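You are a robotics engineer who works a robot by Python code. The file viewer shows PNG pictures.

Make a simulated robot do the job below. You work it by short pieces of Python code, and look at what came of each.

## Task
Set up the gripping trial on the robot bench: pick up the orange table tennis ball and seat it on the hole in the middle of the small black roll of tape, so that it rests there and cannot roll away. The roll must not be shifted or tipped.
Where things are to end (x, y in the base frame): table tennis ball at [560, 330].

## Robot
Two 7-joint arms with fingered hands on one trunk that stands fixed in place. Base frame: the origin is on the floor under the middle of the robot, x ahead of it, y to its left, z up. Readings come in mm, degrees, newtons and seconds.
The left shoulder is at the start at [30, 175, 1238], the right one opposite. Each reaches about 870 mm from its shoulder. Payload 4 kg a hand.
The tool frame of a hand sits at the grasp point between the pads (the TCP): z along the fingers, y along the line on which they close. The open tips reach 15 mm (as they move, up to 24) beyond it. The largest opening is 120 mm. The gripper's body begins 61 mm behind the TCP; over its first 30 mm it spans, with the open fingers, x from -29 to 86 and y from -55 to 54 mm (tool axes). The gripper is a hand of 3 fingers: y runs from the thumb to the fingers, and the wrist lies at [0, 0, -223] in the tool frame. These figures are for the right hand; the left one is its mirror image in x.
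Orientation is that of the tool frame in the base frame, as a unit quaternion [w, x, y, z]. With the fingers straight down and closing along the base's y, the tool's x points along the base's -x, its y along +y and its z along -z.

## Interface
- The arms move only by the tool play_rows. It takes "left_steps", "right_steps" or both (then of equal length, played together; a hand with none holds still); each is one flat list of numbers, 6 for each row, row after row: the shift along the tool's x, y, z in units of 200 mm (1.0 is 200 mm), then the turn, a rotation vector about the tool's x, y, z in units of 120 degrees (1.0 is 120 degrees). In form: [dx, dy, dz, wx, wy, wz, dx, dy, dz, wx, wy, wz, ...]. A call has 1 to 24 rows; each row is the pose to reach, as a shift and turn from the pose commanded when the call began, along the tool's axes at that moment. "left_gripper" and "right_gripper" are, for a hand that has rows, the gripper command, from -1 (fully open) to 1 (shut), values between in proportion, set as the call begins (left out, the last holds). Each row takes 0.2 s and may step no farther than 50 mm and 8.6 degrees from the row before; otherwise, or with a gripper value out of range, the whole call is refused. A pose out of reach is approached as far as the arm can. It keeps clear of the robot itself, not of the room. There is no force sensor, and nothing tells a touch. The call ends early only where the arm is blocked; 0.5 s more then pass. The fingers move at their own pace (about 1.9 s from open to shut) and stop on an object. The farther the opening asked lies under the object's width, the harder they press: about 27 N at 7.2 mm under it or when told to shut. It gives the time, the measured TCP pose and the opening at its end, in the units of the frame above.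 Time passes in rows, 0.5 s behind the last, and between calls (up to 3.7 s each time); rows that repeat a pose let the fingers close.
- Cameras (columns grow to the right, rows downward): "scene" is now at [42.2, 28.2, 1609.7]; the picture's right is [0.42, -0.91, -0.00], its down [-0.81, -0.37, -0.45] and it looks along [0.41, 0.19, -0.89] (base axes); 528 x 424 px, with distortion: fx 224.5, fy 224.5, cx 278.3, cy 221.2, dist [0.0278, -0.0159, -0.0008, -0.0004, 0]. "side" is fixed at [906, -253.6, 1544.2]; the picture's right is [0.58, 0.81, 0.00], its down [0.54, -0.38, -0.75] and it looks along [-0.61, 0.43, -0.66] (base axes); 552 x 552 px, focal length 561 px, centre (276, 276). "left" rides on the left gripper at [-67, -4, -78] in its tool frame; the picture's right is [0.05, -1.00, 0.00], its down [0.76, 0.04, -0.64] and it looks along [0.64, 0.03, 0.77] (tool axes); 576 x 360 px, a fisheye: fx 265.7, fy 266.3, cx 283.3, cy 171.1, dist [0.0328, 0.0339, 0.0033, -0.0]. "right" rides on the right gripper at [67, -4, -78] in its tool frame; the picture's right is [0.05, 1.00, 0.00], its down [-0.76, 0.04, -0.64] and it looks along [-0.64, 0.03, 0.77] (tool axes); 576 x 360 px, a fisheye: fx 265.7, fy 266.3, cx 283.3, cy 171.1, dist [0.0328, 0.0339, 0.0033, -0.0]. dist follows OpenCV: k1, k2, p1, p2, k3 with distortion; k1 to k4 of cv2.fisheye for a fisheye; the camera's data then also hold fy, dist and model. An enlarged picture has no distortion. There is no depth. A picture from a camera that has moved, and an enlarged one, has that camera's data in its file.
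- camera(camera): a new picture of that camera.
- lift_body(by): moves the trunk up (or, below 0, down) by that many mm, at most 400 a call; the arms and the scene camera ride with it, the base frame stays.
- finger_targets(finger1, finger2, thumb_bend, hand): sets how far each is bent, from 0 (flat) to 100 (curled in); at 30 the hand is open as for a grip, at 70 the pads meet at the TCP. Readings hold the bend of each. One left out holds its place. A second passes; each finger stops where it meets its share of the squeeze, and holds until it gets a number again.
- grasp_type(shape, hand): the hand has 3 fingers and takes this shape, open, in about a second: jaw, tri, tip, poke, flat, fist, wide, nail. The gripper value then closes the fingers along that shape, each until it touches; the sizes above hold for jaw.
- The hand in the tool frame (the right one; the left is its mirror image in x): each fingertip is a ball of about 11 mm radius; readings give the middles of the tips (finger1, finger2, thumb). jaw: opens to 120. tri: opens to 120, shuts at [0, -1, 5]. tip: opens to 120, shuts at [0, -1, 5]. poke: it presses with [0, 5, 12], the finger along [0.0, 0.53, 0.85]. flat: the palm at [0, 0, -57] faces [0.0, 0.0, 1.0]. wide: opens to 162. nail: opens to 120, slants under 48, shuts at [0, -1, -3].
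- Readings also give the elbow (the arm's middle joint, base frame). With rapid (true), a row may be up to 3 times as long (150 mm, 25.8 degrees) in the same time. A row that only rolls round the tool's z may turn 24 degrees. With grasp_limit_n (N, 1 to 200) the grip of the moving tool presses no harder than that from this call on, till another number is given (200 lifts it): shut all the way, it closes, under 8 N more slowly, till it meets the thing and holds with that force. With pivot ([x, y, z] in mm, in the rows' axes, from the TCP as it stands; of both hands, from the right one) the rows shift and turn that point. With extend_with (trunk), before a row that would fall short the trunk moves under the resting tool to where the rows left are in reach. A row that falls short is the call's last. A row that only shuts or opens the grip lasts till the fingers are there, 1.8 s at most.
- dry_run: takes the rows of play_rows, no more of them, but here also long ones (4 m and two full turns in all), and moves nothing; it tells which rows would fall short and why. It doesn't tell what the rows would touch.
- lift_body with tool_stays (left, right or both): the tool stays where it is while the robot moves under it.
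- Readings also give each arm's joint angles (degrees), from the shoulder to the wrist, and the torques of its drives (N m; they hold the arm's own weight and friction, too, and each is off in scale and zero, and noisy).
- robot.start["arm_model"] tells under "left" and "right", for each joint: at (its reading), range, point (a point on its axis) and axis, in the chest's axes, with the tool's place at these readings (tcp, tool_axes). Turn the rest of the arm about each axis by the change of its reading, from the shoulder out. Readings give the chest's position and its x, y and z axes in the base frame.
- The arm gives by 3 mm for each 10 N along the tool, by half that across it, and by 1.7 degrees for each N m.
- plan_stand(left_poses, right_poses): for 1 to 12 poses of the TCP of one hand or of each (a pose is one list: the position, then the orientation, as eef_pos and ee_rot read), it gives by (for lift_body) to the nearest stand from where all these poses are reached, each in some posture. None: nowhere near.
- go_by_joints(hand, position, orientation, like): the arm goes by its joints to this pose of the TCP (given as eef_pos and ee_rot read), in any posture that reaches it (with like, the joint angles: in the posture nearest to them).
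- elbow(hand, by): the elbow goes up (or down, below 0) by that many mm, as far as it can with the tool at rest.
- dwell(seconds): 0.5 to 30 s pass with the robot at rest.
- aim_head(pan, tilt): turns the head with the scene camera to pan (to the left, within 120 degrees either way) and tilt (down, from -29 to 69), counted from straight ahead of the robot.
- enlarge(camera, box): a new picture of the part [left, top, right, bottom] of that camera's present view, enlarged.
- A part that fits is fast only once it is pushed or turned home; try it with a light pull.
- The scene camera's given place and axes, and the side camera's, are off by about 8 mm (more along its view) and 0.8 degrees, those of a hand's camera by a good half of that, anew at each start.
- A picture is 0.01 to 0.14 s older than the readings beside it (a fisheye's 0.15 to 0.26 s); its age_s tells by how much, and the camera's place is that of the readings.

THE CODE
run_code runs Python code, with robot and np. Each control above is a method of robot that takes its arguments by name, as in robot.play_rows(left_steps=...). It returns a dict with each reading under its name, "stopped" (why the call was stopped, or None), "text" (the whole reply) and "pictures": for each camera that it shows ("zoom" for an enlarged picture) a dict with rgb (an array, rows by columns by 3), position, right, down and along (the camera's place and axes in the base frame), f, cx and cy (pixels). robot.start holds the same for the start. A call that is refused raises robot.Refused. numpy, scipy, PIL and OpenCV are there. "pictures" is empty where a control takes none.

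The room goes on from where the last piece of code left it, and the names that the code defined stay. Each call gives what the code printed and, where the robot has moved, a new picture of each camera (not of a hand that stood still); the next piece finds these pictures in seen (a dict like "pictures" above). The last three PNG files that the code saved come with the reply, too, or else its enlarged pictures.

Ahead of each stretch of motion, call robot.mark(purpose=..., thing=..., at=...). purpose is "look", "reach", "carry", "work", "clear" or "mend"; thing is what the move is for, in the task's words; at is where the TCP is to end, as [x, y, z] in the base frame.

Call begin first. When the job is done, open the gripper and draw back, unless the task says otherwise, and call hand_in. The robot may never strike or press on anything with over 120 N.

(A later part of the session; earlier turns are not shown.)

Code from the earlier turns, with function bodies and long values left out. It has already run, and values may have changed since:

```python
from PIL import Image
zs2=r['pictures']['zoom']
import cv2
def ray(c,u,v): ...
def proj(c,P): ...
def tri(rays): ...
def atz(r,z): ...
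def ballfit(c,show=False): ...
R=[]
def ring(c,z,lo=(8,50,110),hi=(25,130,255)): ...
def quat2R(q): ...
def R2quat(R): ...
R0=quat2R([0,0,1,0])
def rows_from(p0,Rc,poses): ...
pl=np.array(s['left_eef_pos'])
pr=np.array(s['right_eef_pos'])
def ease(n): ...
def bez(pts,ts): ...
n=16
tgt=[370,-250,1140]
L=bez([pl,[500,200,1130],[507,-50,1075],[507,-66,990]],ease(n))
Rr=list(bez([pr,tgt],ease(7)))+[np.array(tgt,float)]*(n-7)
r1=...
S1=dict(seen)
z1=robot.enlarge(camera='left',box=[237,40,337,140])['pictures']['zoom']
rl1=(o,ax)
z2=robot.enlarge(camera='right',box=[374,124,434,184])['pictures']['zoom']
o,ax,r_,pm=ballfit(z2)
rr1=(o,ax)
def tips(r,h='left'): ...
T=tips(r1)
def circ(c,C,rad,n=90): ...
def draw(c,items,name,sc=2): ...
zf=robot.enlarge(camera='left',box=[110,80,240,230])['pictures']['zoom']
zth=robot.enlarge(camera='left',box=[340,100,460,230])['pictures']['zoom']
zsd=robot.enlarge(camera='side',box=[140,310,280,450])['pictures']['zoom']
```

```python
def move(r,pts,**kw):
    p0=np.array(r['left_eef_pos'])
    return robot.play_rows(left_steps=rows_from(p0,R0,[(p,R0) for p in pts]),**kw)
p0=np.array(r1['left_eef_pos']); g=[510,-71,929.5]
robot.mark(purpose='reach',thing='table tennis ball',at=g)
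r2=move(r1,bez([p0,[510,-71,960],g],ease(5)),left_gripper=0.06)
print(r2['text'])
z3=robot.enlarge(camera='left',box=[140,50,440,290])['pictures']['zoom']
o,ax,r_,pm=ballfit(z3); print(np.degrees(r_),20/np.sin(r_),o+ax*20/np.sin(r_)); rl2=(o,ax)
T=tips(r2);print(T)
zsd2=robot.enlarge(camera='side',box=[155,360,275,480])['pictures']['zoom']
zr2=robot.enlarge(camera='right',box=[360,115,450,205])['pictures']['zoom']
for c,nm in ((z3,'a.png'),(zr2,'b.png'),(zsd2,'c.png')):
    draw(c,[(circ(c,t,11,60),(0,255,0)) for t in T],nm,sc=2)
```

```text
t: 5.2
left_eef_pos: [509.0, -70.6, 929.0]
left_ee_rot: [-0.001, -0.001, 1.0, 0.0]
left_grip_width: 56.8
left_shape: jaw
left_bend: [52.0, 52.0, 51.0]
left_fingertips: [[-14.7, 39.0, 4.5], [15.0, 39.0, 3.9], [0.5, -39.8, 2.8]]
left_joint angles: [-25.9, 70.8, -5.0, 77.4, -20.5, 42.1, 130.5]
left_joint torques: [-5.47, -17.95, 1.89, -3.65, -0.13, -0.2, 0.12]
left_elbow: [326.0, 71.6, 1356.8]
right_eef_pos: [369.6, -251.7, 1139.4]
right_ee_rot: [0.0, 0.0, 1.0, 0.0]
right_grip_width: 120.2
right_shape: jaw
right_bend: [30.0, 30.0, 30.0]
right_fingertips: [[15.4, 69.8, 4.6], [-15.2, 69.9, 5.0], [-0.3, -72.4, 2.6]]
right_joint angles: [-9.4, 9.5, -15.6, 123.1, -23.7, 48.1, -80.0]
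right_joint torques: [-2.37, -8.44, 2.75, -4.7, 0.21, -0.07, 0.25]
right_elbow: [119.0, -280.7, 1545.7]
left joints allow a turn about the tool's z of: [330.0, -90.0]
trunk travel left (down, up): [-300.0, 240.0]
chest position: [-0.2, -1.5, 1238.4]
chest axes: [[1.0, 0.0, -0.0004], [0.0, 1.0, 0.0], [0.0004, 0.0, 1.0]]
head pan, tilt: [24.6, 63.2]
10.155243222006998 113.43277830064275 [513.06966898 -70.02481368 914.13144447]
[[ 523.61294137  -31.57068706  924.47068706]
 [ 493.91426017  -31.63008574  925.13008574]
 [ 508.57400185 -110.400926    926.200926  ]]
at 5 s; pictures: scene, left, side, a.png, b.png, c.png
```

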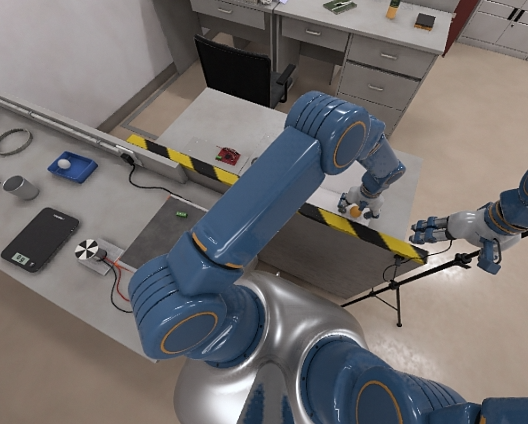

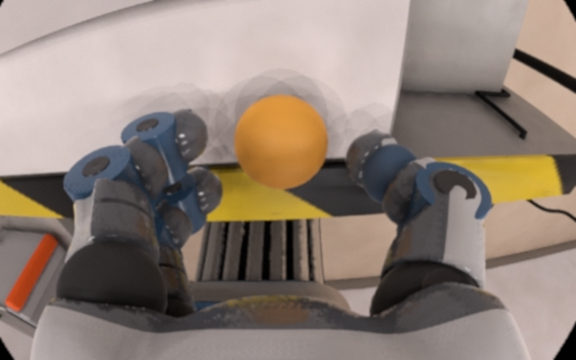

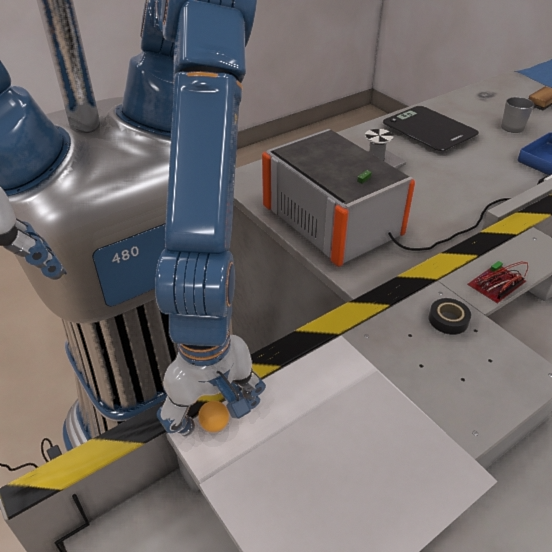

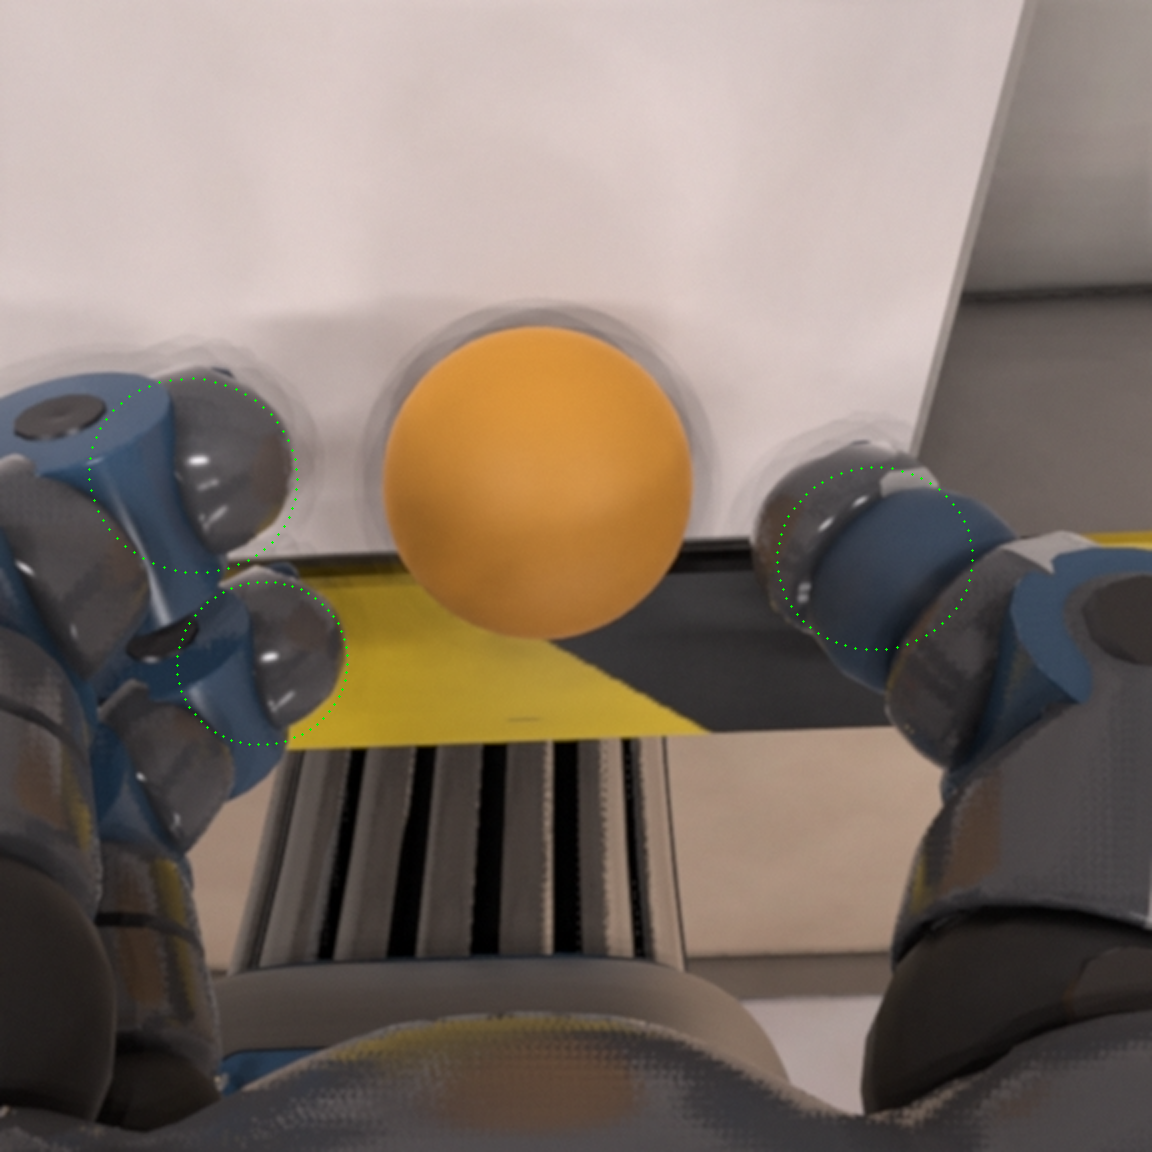

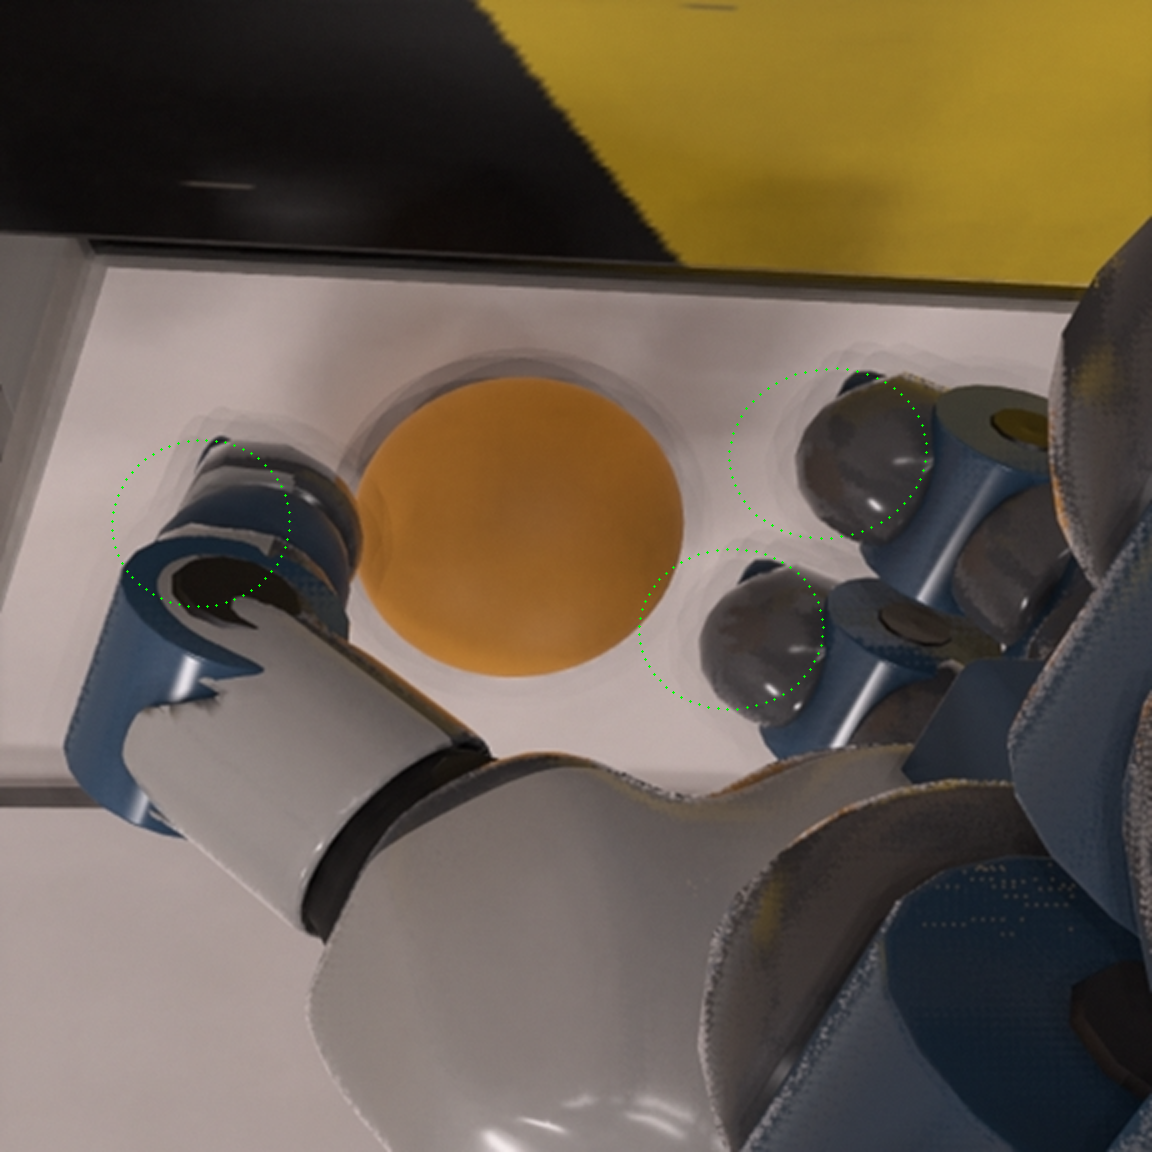

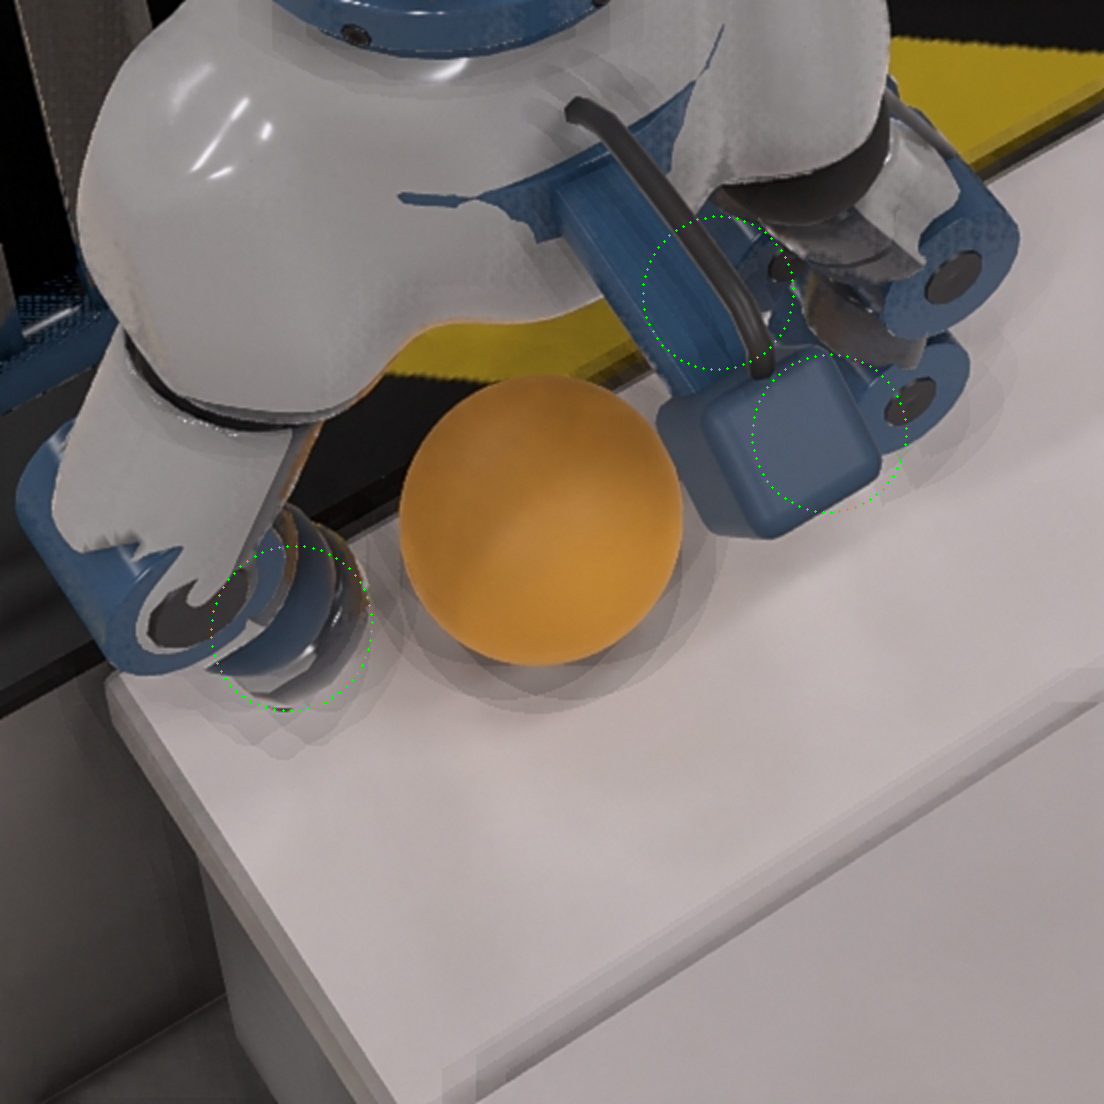

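```python
zc2=robot.enlarge(camera='scene',box=[332,180,392,240])['pictures']['zoom']
draw(zc2,[(circ(zc2,t,11,60),(0,255,0)) for t in T],'a.png',sc=2)
rays=[]
for c,off in ((z3,(-13,-17)),(zr2,(66,5)),(zsd2,(-2,-10))):
    o,ax,r_,pm=ballfit(c)
    uv=proj(c,o+ax*100)[0]
    print(uv*2, np.degrees(r_),20/np.sin(r_))
    rays.append(ray(c,uv[0]-off[0]/2,uv[1]-off[1]/2))
print(tri(rays),tri(rays[:2]),tri(rays[1:]))
# finger caps as a scale check of the left camera
a=ray(z3,60/2,415/2); b=ray(z3,163/2,643/2)
x=np.linalg.lstsq(np.c_[a[1],-b[1]],[29.7,0,0],rcond=None)[0]; print(a[0]+a[1]*x[0],b[0]+b[1]*x[1])
```

```text
[536.86320887 486.58404067] 10.155243222006998 113.43277830064275
[511.80362909 525.83366826] 2.82603686417518 405.6494702990014
[540.37782689 518.18124862] 1.512234697395381 757.8510444238384
(array([511.83236327, -72.15693102, 918.39063618]), [1.3, 0.9, 1.7]) (array([512.70675966, -72.03948809, 917.25797336]), [0.4, 0.4]) (array([511.16405801, -72.84159313, 919.65036826]), [1.0, 1.0])
[538.29191881 -26.78783746 935.99256733] [508.59686264 -26.46697384 936.20198056]
at 5 s; pictures: a.png
```

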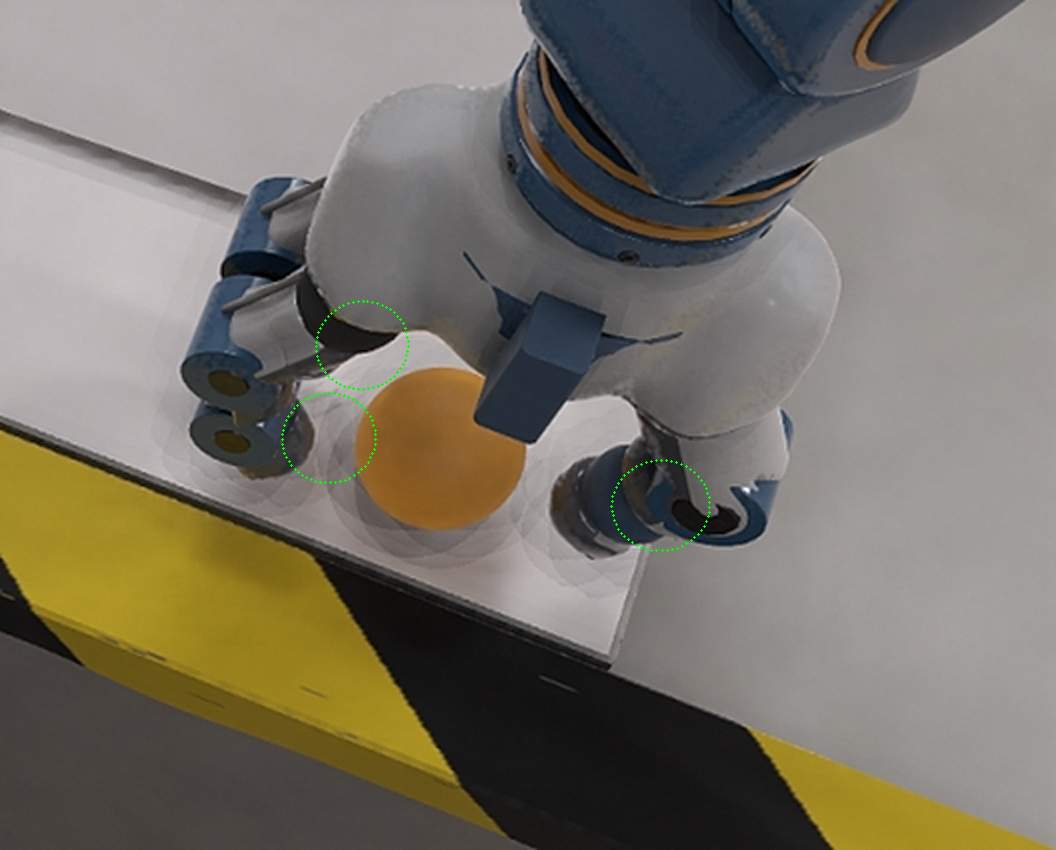

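```python
rays.append(ray(zc2,(441+61)/2,(448+2)/2))
B,e=tri(rays);print(B,e)
g=[B[0]-0.2,B[1]-1.0,B[2]+7.5]
print(g)
robot.mark(purpose='reach',thing='table tennis ball',at=[float(x) for x in g])
r3=move(r2,[g],left_gripper=0.15)
print(r3['left_eef_pos'],r3['left_grip_width'],r3['left_fingertips'])
r4=robot.play_rows(left_steps=[0.0]*6,left_gripper=1,grasp_limit_n=5)
print(r4['text'])
z4=robot.enlarge(camera='left',box=[140,50,440,290])['pictures']['zoom']
o,ax,r_,pm=ballfit(z4); print(np.degrees(r_),20/np.sin(r_),o+ax*20/np.sin(r_))
print(tips(r4))
zr4=robot.enlarge(camera='right',box=[360,115,450,205])['pictures']['zoom']
```

```text
[512.08299244 -72.31850374 918.81637893] [1.4, 0.9, 1.6, 0.5]
[np.float64(511.8829924398456), np.float64(-73.31850374277117), np.float64(926.3163789260775)]
[512.6, -73.7, 926.9] 52.0 [[-15.2, 36.9, 4.3], [14.6, 36.8, 6.0], [-0.2, -37.4, 2.8]]
t: 7.2
left_eef_pos: [512.4, -73.8, 927.2]
left_ee_rot: [0.0, -0.001, 1.0, 0.0]
left_grip_width: 30.9
left_shape: jaw
left_bend: [60.0, 59.0, 60.0]
left_fingertips: [[-14.0, 26.0, 5.0], [14.9, 25.5, 4.9], [-0.5, -26.1, 3.6]]
left_joint angles: [-25.9, 71.7, -4.9, 75.9, -20.3, 42.7, 130.3]
left_joint torques: [-5.53, -17.96, 1.82, -4.27, -0.05, -0.08, 0.12]
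left_elbow: [324.5, 69.0, 1352.7]
right_eef_pos: [369.7, -251.7, 1139.3]
right_ee_rot: [0.0, 0.0, 1.0, 0.0]
right_grip_width: 120.2
right_shape: jaw
right_bend: [30.0, 30.0, 30.0]
right_fingertips: [[15.4, 69.8, 4.6], [-15.2, 69.9, 5.0], [-0.3, -72.4, 2.6]]
right_joint angles: [-9.4, 9.5, -15.6, 123.1, -23.7, 48.1, -80.0]
right_joint torques: [-2.74, -8.47, 2.61, -5.03, 0.22, -0.04, 0.23]
right_elbow: [119.0, -280.7, 1545.7]
left joints allow a turn about the tool's z of: [330.0, -90.0]
trunk travel left (down, up): [-300.0, 240.0]
chest position: [-0.1, -1.6, 1238.4]
chest axes: [[1.0, 0.0, -0.0005], [0.0, 1.0, 0.0001], [0.0005, -0.0001, 1.0]]
head pan, tilt: [24.6, 63.2]
10.22368698413525 112.68138426199067 [512.36698076 -70.04615787 914.37905318]
[[526.34797205 -47.77205203 922.2       ]
 [497.44902985 -48.32985097 922.3       ]
 [512.95219895 -99.8989478  923.6       ]]
at 7 s; pictures: scene, left, side, 045_zoom.png, 046_zoom.png
```

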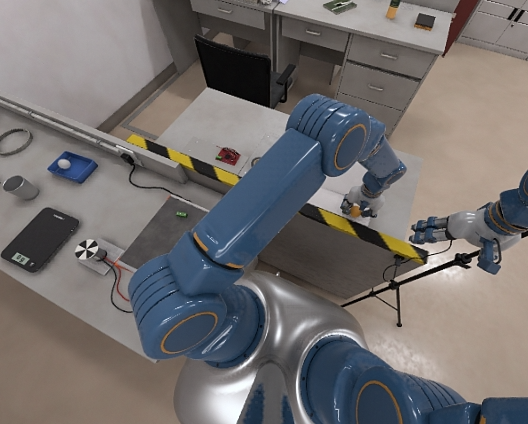

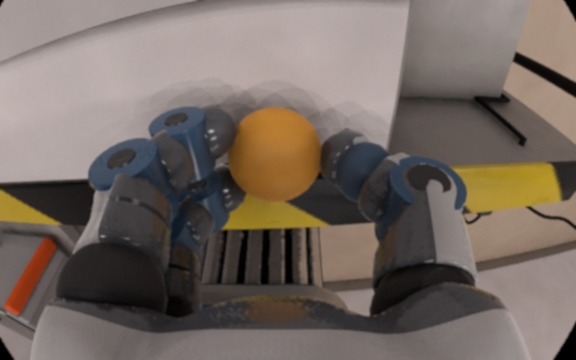

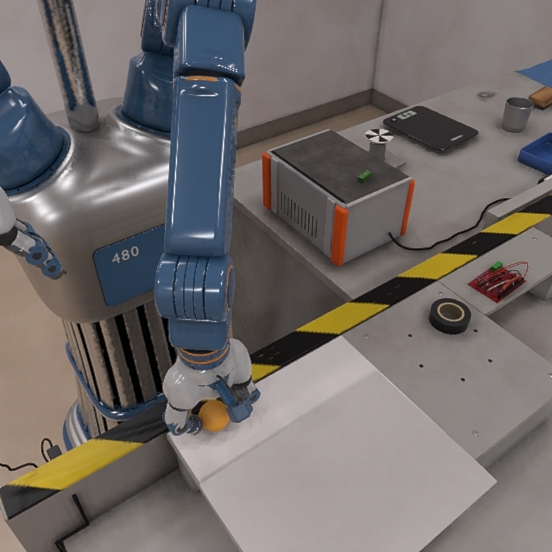

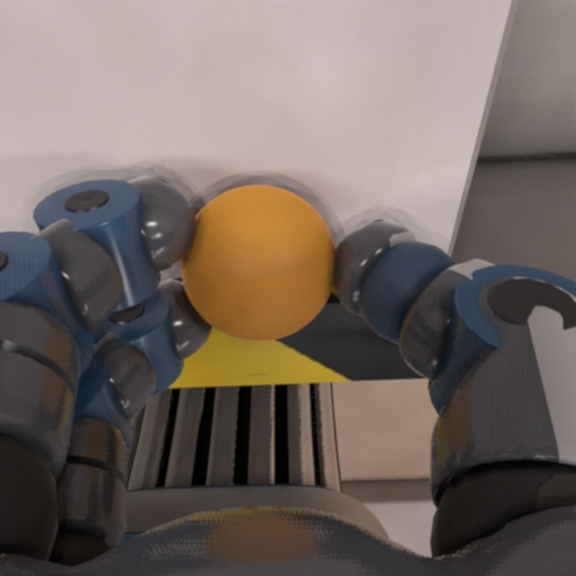

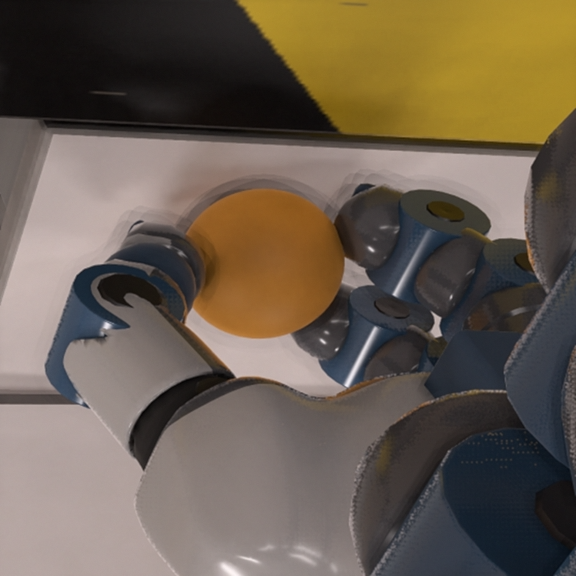

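```python
o,ax,r_,pm=ballfit(z4); ball_in_hand0=o+ax*20/np.sin(r_)-np.array(r4['left_eef_pos'])
p0=np.array(r4['left_eef_pos']); g=[560,329,975]
n=18
t=np.arange(1,n+1)/n; ts=0.35*t+0.65*(3*t**2-2*t**3)
path=bez([p0,p0+[0,0,75],[520,20,990],[555,270,995],[560,329,995],g],ts)
print(np.linalg.norm(np.diff(np.vstack([p0,path]),axis=0),axis=1).round(0)); print(path.round(0))
assert np.linalg.norm(np.diff(np.vstack([p0,path]),axis=0),axis=1).max()<49
robot.mark(purpose='carry',thing='table tennis ball',at=g)
r5=move(r4,path)
print(r5['text'])
z5=robot.enlarge(camera='left',box=[170,20,380,230])['pictures']['zoom']
o,ax,r_,pm=ballfit(z5); print(ball_in_hand0,o+ax*20/np.sin(r_)-np.array(r5['left_eef_pos']))
zs5=robot.enlarge(camera='side',box=[400,240,510,350])['pictures']['zoom']
zc5=robot.enlarge(camera='scene',box=[225,130,285,190])['pictures']['zoom']
```

```text
[ 9. 11. 14. 18. 24. 32. 40. 46. 49. 48. 43. 36. 27. 19. 11.  6.  4.  2.]
[[512. -73. 936.]
 [513. -70. 947.]
 [513. -63. 958.]
 [515. -49. 969.]
 [517. -26. 977.]
 [521.   5. 984.]
 [526.  45. 988.]
 [531.  90. 990.]
 [537. 138. 992.]
 [543. 186. 992.]
 [548. 229. 992.]
 [553. 265. 991.]
 [556. 292. 989.]
 [558. 310. 986.]
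 [559. 321. 984.]
 [560. 327. 980.]
 [560. 329. 977.]
 [560. 329. 975.]]
t: 11.4
left_eef_pos: [560.9, 331.7, 975.4]
left_ee_rot: [0.0, -0.001, 1.0, 0.0]
left_grip_width: 29.5
left_shape: jaw
left_bend: [59.0, 59.0, 60.0]
left_fingertips: [[-14.0, 26.0, 5.0], [14.8, 27.7, 4.7], [-0.4, -25.4, 3.2]]
left_joint angles: [14.3, 53.0, -4.3, 74.3, -21.2, 48.9, 86.8]
left_joint torques: [-6.1, -18.2, 2.45, -4.26, -0.08, -0.14, 0.18]
left_elbow: [307.7, 303.6, 1374.6]
right_eef_pos: [369.6, -251.7, 1139.3]
right_ee_rot: [0.0, 0.0, 1.0, 0.0]
right_grip_width: 120.2
right_shape: jaw
right_bend: [30.0, 30.0, 30.0]
right_fingertips: [[15.4, 69.8, 4.6], [-15.2, 69.9, 5.0], [-0.3, -72.4, 2.6]]
right_joint angles: [-9.4, 9.4, -15.6, 123.0, -23.7, 48.3, -80.0]
right_joint torques: [-2.61, -8.56, 2.78, -4.99, 0.23, -0.04, 0.23]
right_elbow: [119.0, -278.6, 1542.6]
left joints allow a turn about the tool's z of: [280.0, -130.0]
trunk travel left (down, up): [-300.0, 240.0]
chest position: [0.8, 0.3, 1237.0]
chest axes: [[1.0, 0.0, -0.0004], [0.0, 1.0, 0.0], [0.0004, 0.0, 1.0]]
head pan, tilt: [24.6, 63.2]
[ -0.03301924   3.75384213 -12.82094682] [  0.3025265    2.43801145 -12.6515166 ]
at 11 s; pictures: scene, left, side, 049_zoom.png, 050_zoom.png, 051_zoom.png
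```

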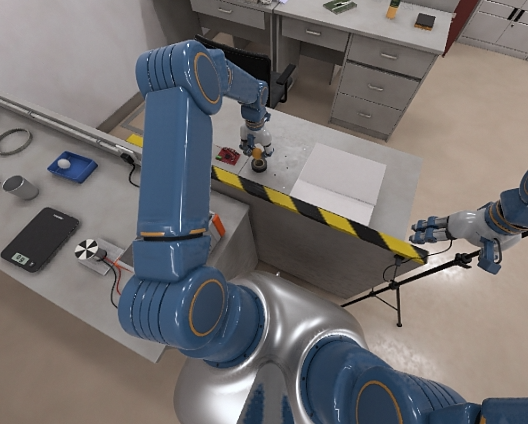

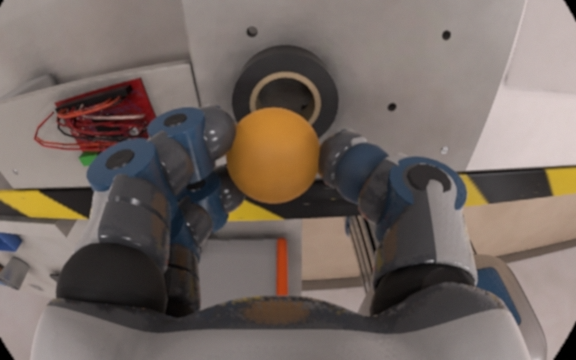

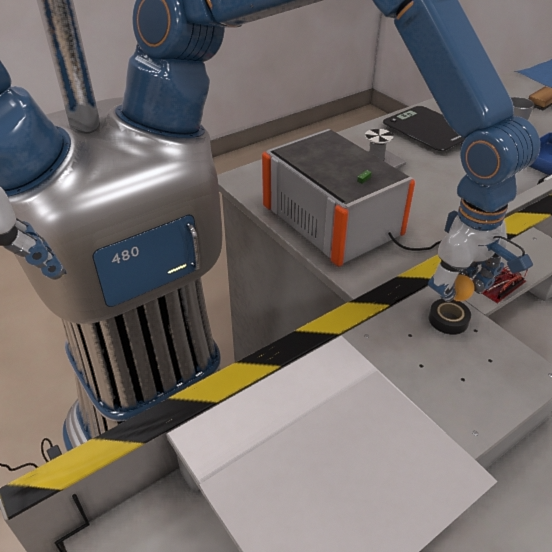

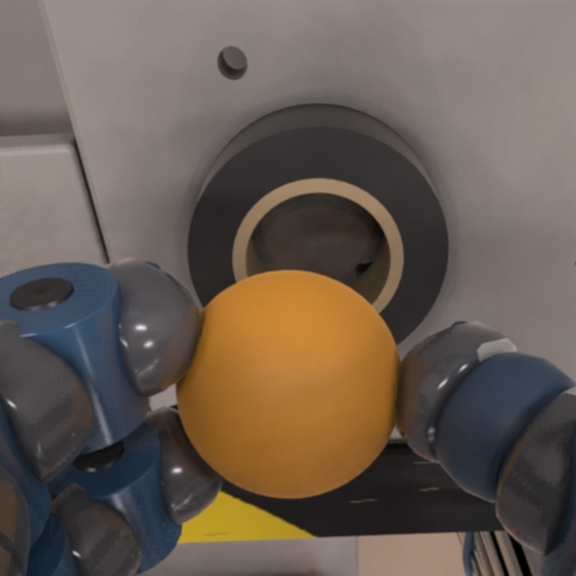

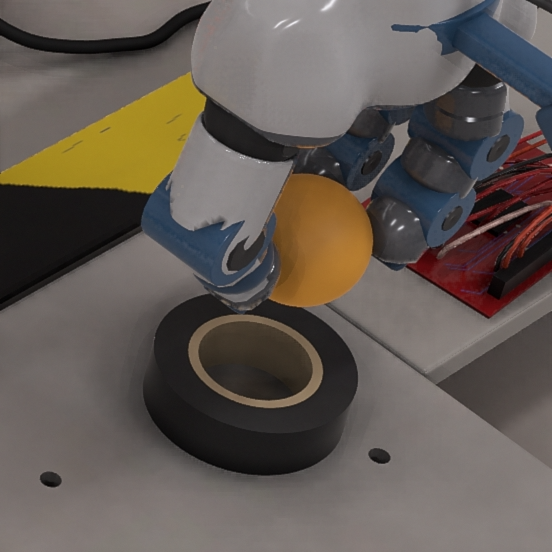

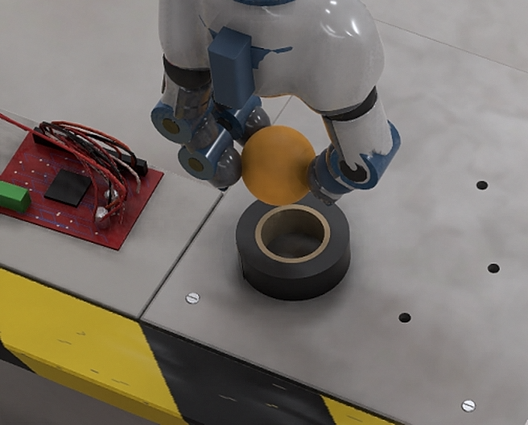

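```python
from scipy.optimize import least_squares
def ballfit2(c,guess=None):
    hsv=cv2.cvtColor(np.ascontiguousarray(c['rgb']),cv2.COLOR_RGB2HSV)
    m=((hsv[...,0]>=10)&(hsv[...,0]<=20)&(hsv[...,1]>135)&(hsv[...,2]>90)).astype(np.uint8)
    m=cv2.morphologyEx(m,cv2.MORPH_OPEN,np.ones((5,5),np.uint8))
    cs,_=cv2.findContours(m,cv2.RETR_EXTERNAL,cv2.CHAIN_APPROX_NONE)
    best=max(cs,key=lambda k:cv2.contourArea(k)*(4*np.pi*cv2.contourArea(k)/max(1,cv2.arcLength(k,True))**2)**3)
    D=np.array([ray(c,u,v)[1] for u,v in best[:,0,:].astype(float)])
    rng=np.random.default_rng(0);bs=None
    for i in range(600):
        idx=rng.choice(len(D),3,replace=False)
        try:n=np.linalg.solve(D[idx],np.ones(3))
        except: continue
        ax=n/np.linalg.norm(n);a=np.arccos(np.clip(D@ax,-1,1));w=np.abs(a-a[idx[0]])<1.0/c['f']
        if bs is None or w.sum()>bs.sum(): bs=w
    n=np.linalg.lstsq(D[bs],np.ones(bs.sum()),rcond=None)[0];ax=n/np.linalg.norm(n)
    return np.array(c['position']),ax,np.median(np.arccos(D[bs]@ax))+0.5/c['f']
def ringfit(c,z,c0,rr=20.3):
    # outer edge of the cardboard core (bright inside, black outside), on the plane z
    g=cv2.GaussianBlur(c['rgb'][...,0].astype(np.float32),(0,0),0.8); b=c['rgb'].astype(float)
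    cen=np.array(c0,float)
    for it in range(3):
        Q=[]
        for a in np.linspace(0,2*np.pi,120,endpoint=False):
            rs=np.linspace(rr-4,rr+4,81);Pn=np.c_[cen[0]+rs*np.cos(a),cen[1]+rs*np.sin(a),np.full(81,z)]
            uv=proj(c,Pn).astype(np.float32)
            v=cv2.remap(g,uv[None,:,0],uv[None,:,1],cv2.INTER_LINEAR)[0]
            d=v[4:]-v[:-4];i=np.argmin(d)
            if d[i]<-12 and v[min(80,i+12)]<85 and v[min(80,i+12)]>20: Q.append(Pn[i+2,:2])
        Q=np.array(Q)
        x=least_squares(lambda x:np.linalg.norm(Q-x[:2],axis=1)-x[2],[*cen,rr],loss='cauchy',f_scale=0.15).x
        cen=x[:2];rr=x[2]
    return cen,rr,len(Q),Q
Bh=np.array(r5['left_eef_pos'])+[0,1.0,-8.4]
rays=[];k=0
for c,z,uv in ((z5,914,(318,255)),(zs5,919,(256,360)),(zc5,919,(293,233))):
    o,ax,r_=ballfit2(c)
    cen,rr,nq,Q=ringfit(c,z,atz(ray(c,*uv),z)[:2])
    Bc=o+ax*20/np.sin(r_)
    print('ball',Bc.round(1),'ring',cen.round(1),z,round(rr,2),nq)
    d=np.r_[cen,z]-o;dist=np.linalg.norm(d);d/=dist
    sh=Bh-Bc if c is z5 else Bh-(o+ax*((Bh-o)@ax))
    rays.append((o+sh,d)); print('   shift',sh.round(1),'ring dist/radius',dist/rr)
    draw(c,[(proj(c,np.c_[Q,np.full(len(Q),z)]),(0,255,0)),(circ(c,Bc,20),(255,0,0))],'abc'[k]+'.png',sc=1);k+=1
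C,e=tri(rays);print(Bh,C,e); print(tri(rays[:2]),tri([rays[0],rays[2]]),tri(rays[1:]))
```

```text
ball [561.2 334.1 962.8] ring [560.1 328.9] 914 20.34 80
   shift [-0.3 -1.4  4.2] ring dist/radius 7.576742179153915
ball [557.3 338.6 966. ] ring [557.7 331.3] 919 20.58 120
   shift [ 1.3 -2.  -2.8] ring dist/radius 44.91386959259894
ball [561.1 353.  970.1] ring [561.6 349.4] 919 20.89 111
   shift [  2.9 -18.4  -7. ] ring dist/radius 44.126024743435806
[560.9 332.7 967. ] [559.8364201  327.76420461 918.09534857] [0.3, 0.2, 0.4]
(array([559.89546561, 327.53164604, 918.10123408]), [0.1, 0.1]) (array([559.75485476, 327.77709715, 918.36415688]), [0.3, 0.3]) (array([559.90626265, 328.03616548, 917.8574911 ]), [0.2, 0.2])
at 11 s; pictures: a.png, b.png, c.png
```

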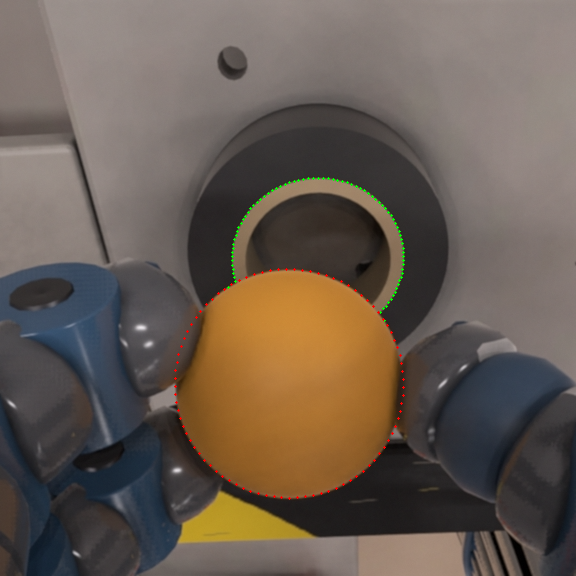

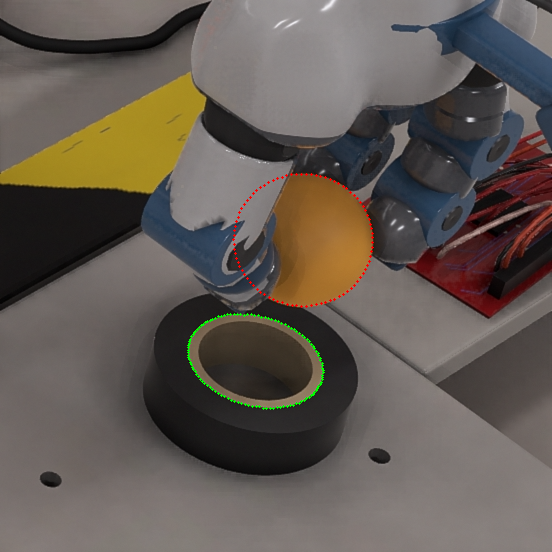

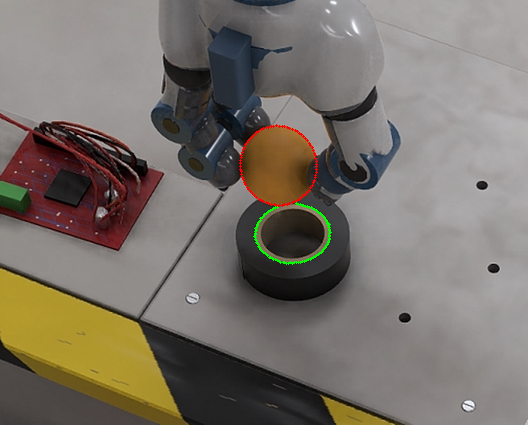

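```python
p0=np.array(r5['left_eef_pos']); g=p0+(C+[0,0,9.5+1.5]-Bh); print(g)
robot.mark(purpose='carry',thing='table tennis ball',at=[float(x) for x in g])
ts=np.array([0.2,0.45,0.68,0.85,0.95,1.0])
r6=move(r5,bez([p0,[g[0],g[1],p0[2]-15],g],ts))
print(r6['left_eef_pos'],r6['left_grip_width'],r6['left_fingertips'],r6['stopped'],r6['chest position'])
z6=robot.enlarge(camera='left',box=[170,50,380,260])['pictures']['zoom']
zs6=robot.enlarge(camera='side',box=[400,260,510,370])['pictures']['zoom']
zc6=robot.enlarge(camera='scene',box=[239,142,279,182])['pictures']['zoom']
```

```text
[559.8364201  326.76420461 937.49534857]
[561.3, 326.1, 938.2] 29.4 [[-14.0, 26.0, 5.0], [14.8, 27.7, 4.7], [-0.4, -25.4, 3.2]] None [0.0, 0.7, 1237.1]
at 13 s; pictures: scene, left, side, 054_zoom.png, 055_zoom.png, 056_zoom.png
```

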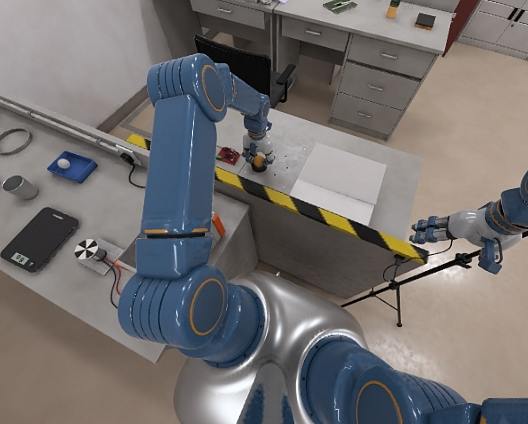

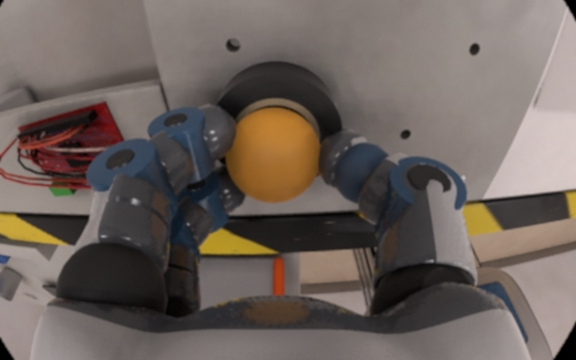

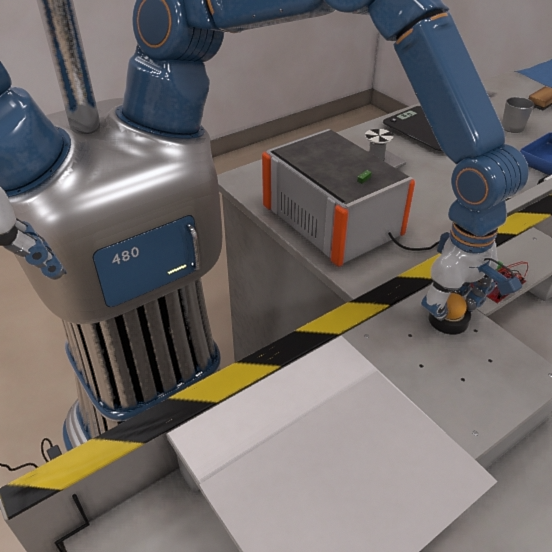

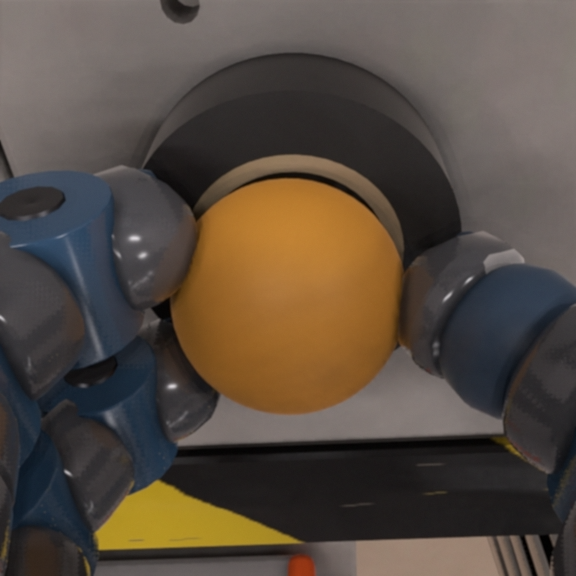

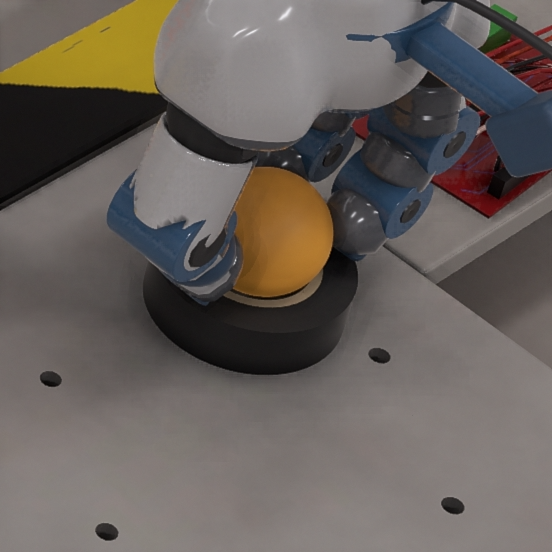

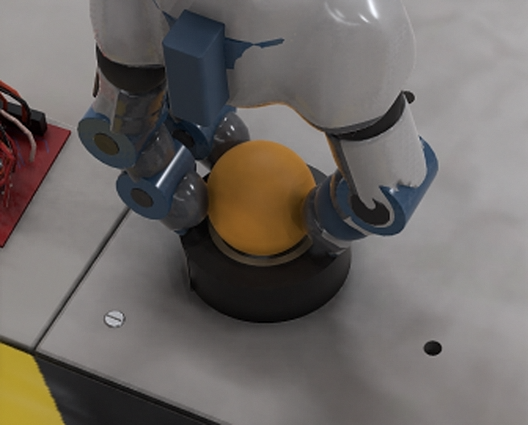

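```python
rs=[]
for c,z,cen in ((zs6,919,[557.7,331.3]),(zc6,919,[561.6,349.4])):
    o,ax,r_=ballfit2(c); rs.append((o-np.r_[cen,z],ax))
off,e=tri(rs); print('ball rel. to hole top',off,e)
assert np.hypot(*off[:2])<3.5 and off[2]<14
p0=np.array(r6['left_eef_pos']); g=[float(p0[0]),float(p0[1]),1080.]
robot.mark(purpose='clear',thing='table tennis ball',at=g)
r7=robot.play_rows(left_steps=[0.0]*6,left_gripper=0.0)
print(r7['left_grip_width'],r7['left_fingertips'],r7['t'])
assert r7['left_grip_width']>50
r8=move(r7,bez([r7['left_eef_pos'],g],ease(7)))
print(r8['text'])
z8=robot.enlarge(camera='left',box=[235,0,335,100])['pictures']['zoom']
zs8=robot.enlarge(camera='side',box=[400,260,510,370])['pictures']['zoom']
zc8=robot.enlarge(camera='scene',box=[239,142,279,182])['pictures']['zoom']
```

```text
ball rel. to hole top [ 0.3619135   0.50337139 12.16308989] [0.0, 0.0]
60.0 [[-16.5, 39.2, 5.8], [16.5, 40.9, 4.8], [0.3, -42.4, 3.1]] 14.5
t: 16.2
left_eef_pos: [561.4, 326.4, 1081.4]
left_ee_rot: [0.0, -0.001, 1.0, 0.0]
left_grip_width: 60.4
left_shape: jaw
left_bend: [50.0, 50.0, 50.0]
left_fingertips: [[-16.2, 40.3, 4.2], [16.5, 40.9, 4.8], [0.3, -42.4, 3.1]]
left_joint angles: [10.7, 42.9, -3.2, 73.5, -20.0, 60.5, 86.5]
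left_joint torques: [-5.86, -16.56, 2.32, -5.27, 0.06, -0.03, 0.12]
left_elbow: [279.8, 295.8, 1425.6]
right_eef_pos: [369.4, -251.8, 1139.4]
right_ee_rot: [0.0, 0.0, 1.0, 0.0]
right_grip_width: 120.2
right_shape: jaw
right_bend: [30.0, 30.0, 30.0]
right_fingertips: [[15.4, 69.8, 4.6], [-15.2, 69.9, 5.0], [-0.3, -72.4, 2.6]]
right_joint angles: [-9.5, 9.3, -15.6, 122.9, -23.6, 48.5, -80.0]
right_joint torques: [-2.38, -8.53, 2.63, -4.74, 0.23, -0.03, 0.25]
right_elbow: [115.1, -282.1, 1540.1]
left joints allow a turn about the tool's z of: [280.0, -130.0]
trunk travel left (down, up): [-300.0, 240.0]
chest position: [-0.3, 0.7, 1237.0]
chest axes: [[1.0, 0.0, -0.0002], [0.0, 1.0, 0.0001], [0.0002, -0.0001, 1.0]]
head pan, tilt: [24.6, 63.2]
at 16 s; pictures: scene, left, side, 060_zoom.png, 061_zoom.png, 062_zoom.png
```

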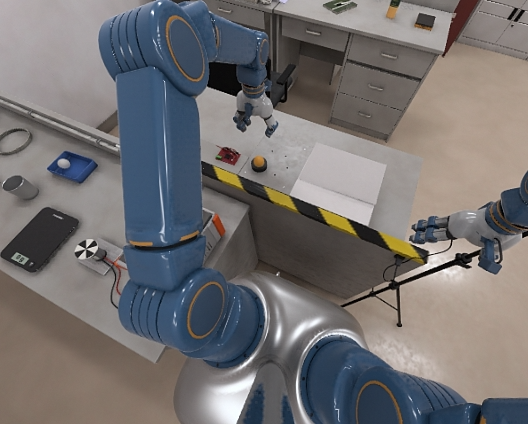

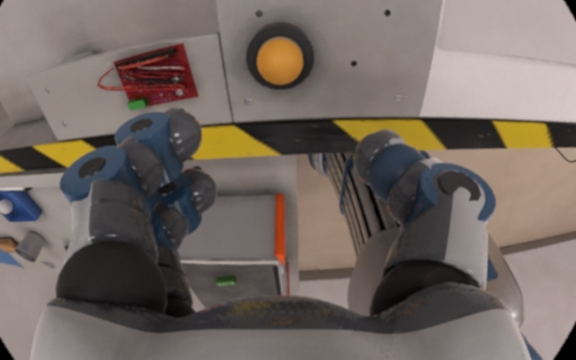

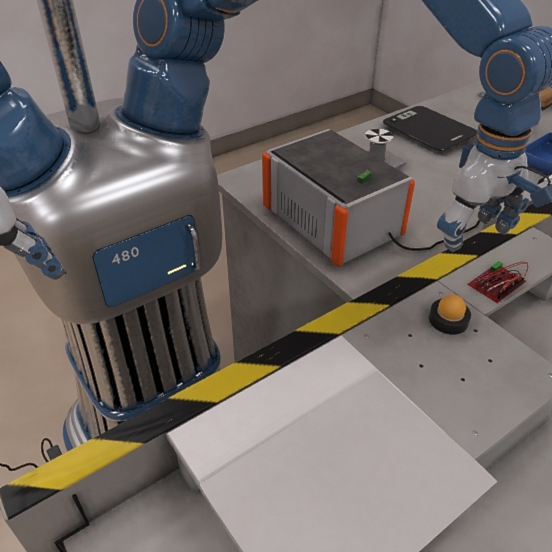

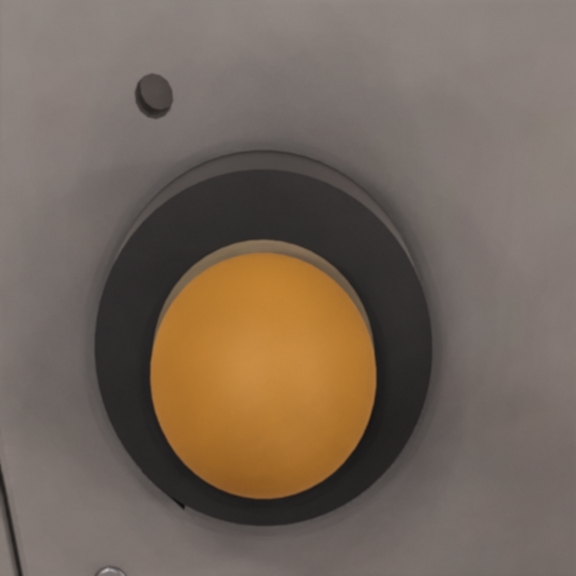

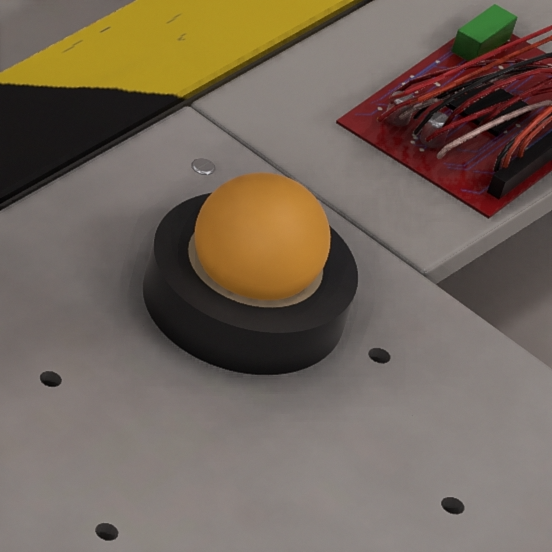

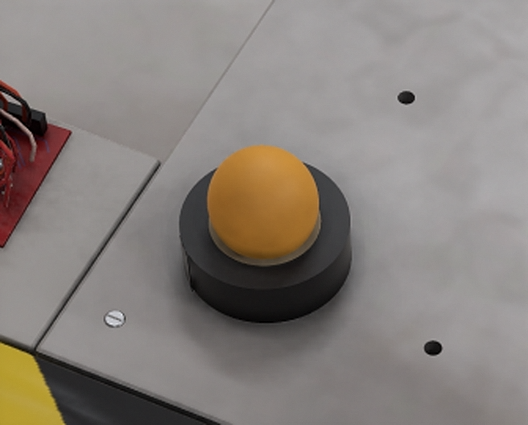

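```python
rs=[]
for c,z,cen in ((zs8,919,[557.7,331.3]),(zc8,919,[561.6,349.4])):
    o,ax,r_=ballfit2(c); rs.append((o-np.r_[cen,z],ax))
print('ball rel. to hole top',tri(rs))
def edges(c):
    g=c['rgb'].astype(float).mean(2); m=g<65
    return (np.where(m[285,120:400])[0][[0,-1]]+120, np.where(m[320:400,265])[0][-1]+320)
print(edges(zs2),edges(zs8))
```

```text
ball rel. to hole top (array([ 0.13858014, -0.29315012,  9.97629084]), [0.1, 0.1])
(array([135, 357]), np.int64(374)) (array([137, 357]), np.int64(374))
at 16 s; pictures: none, as the robot has not moved
```

Request:
hand_in()

```text
Handed in.
```

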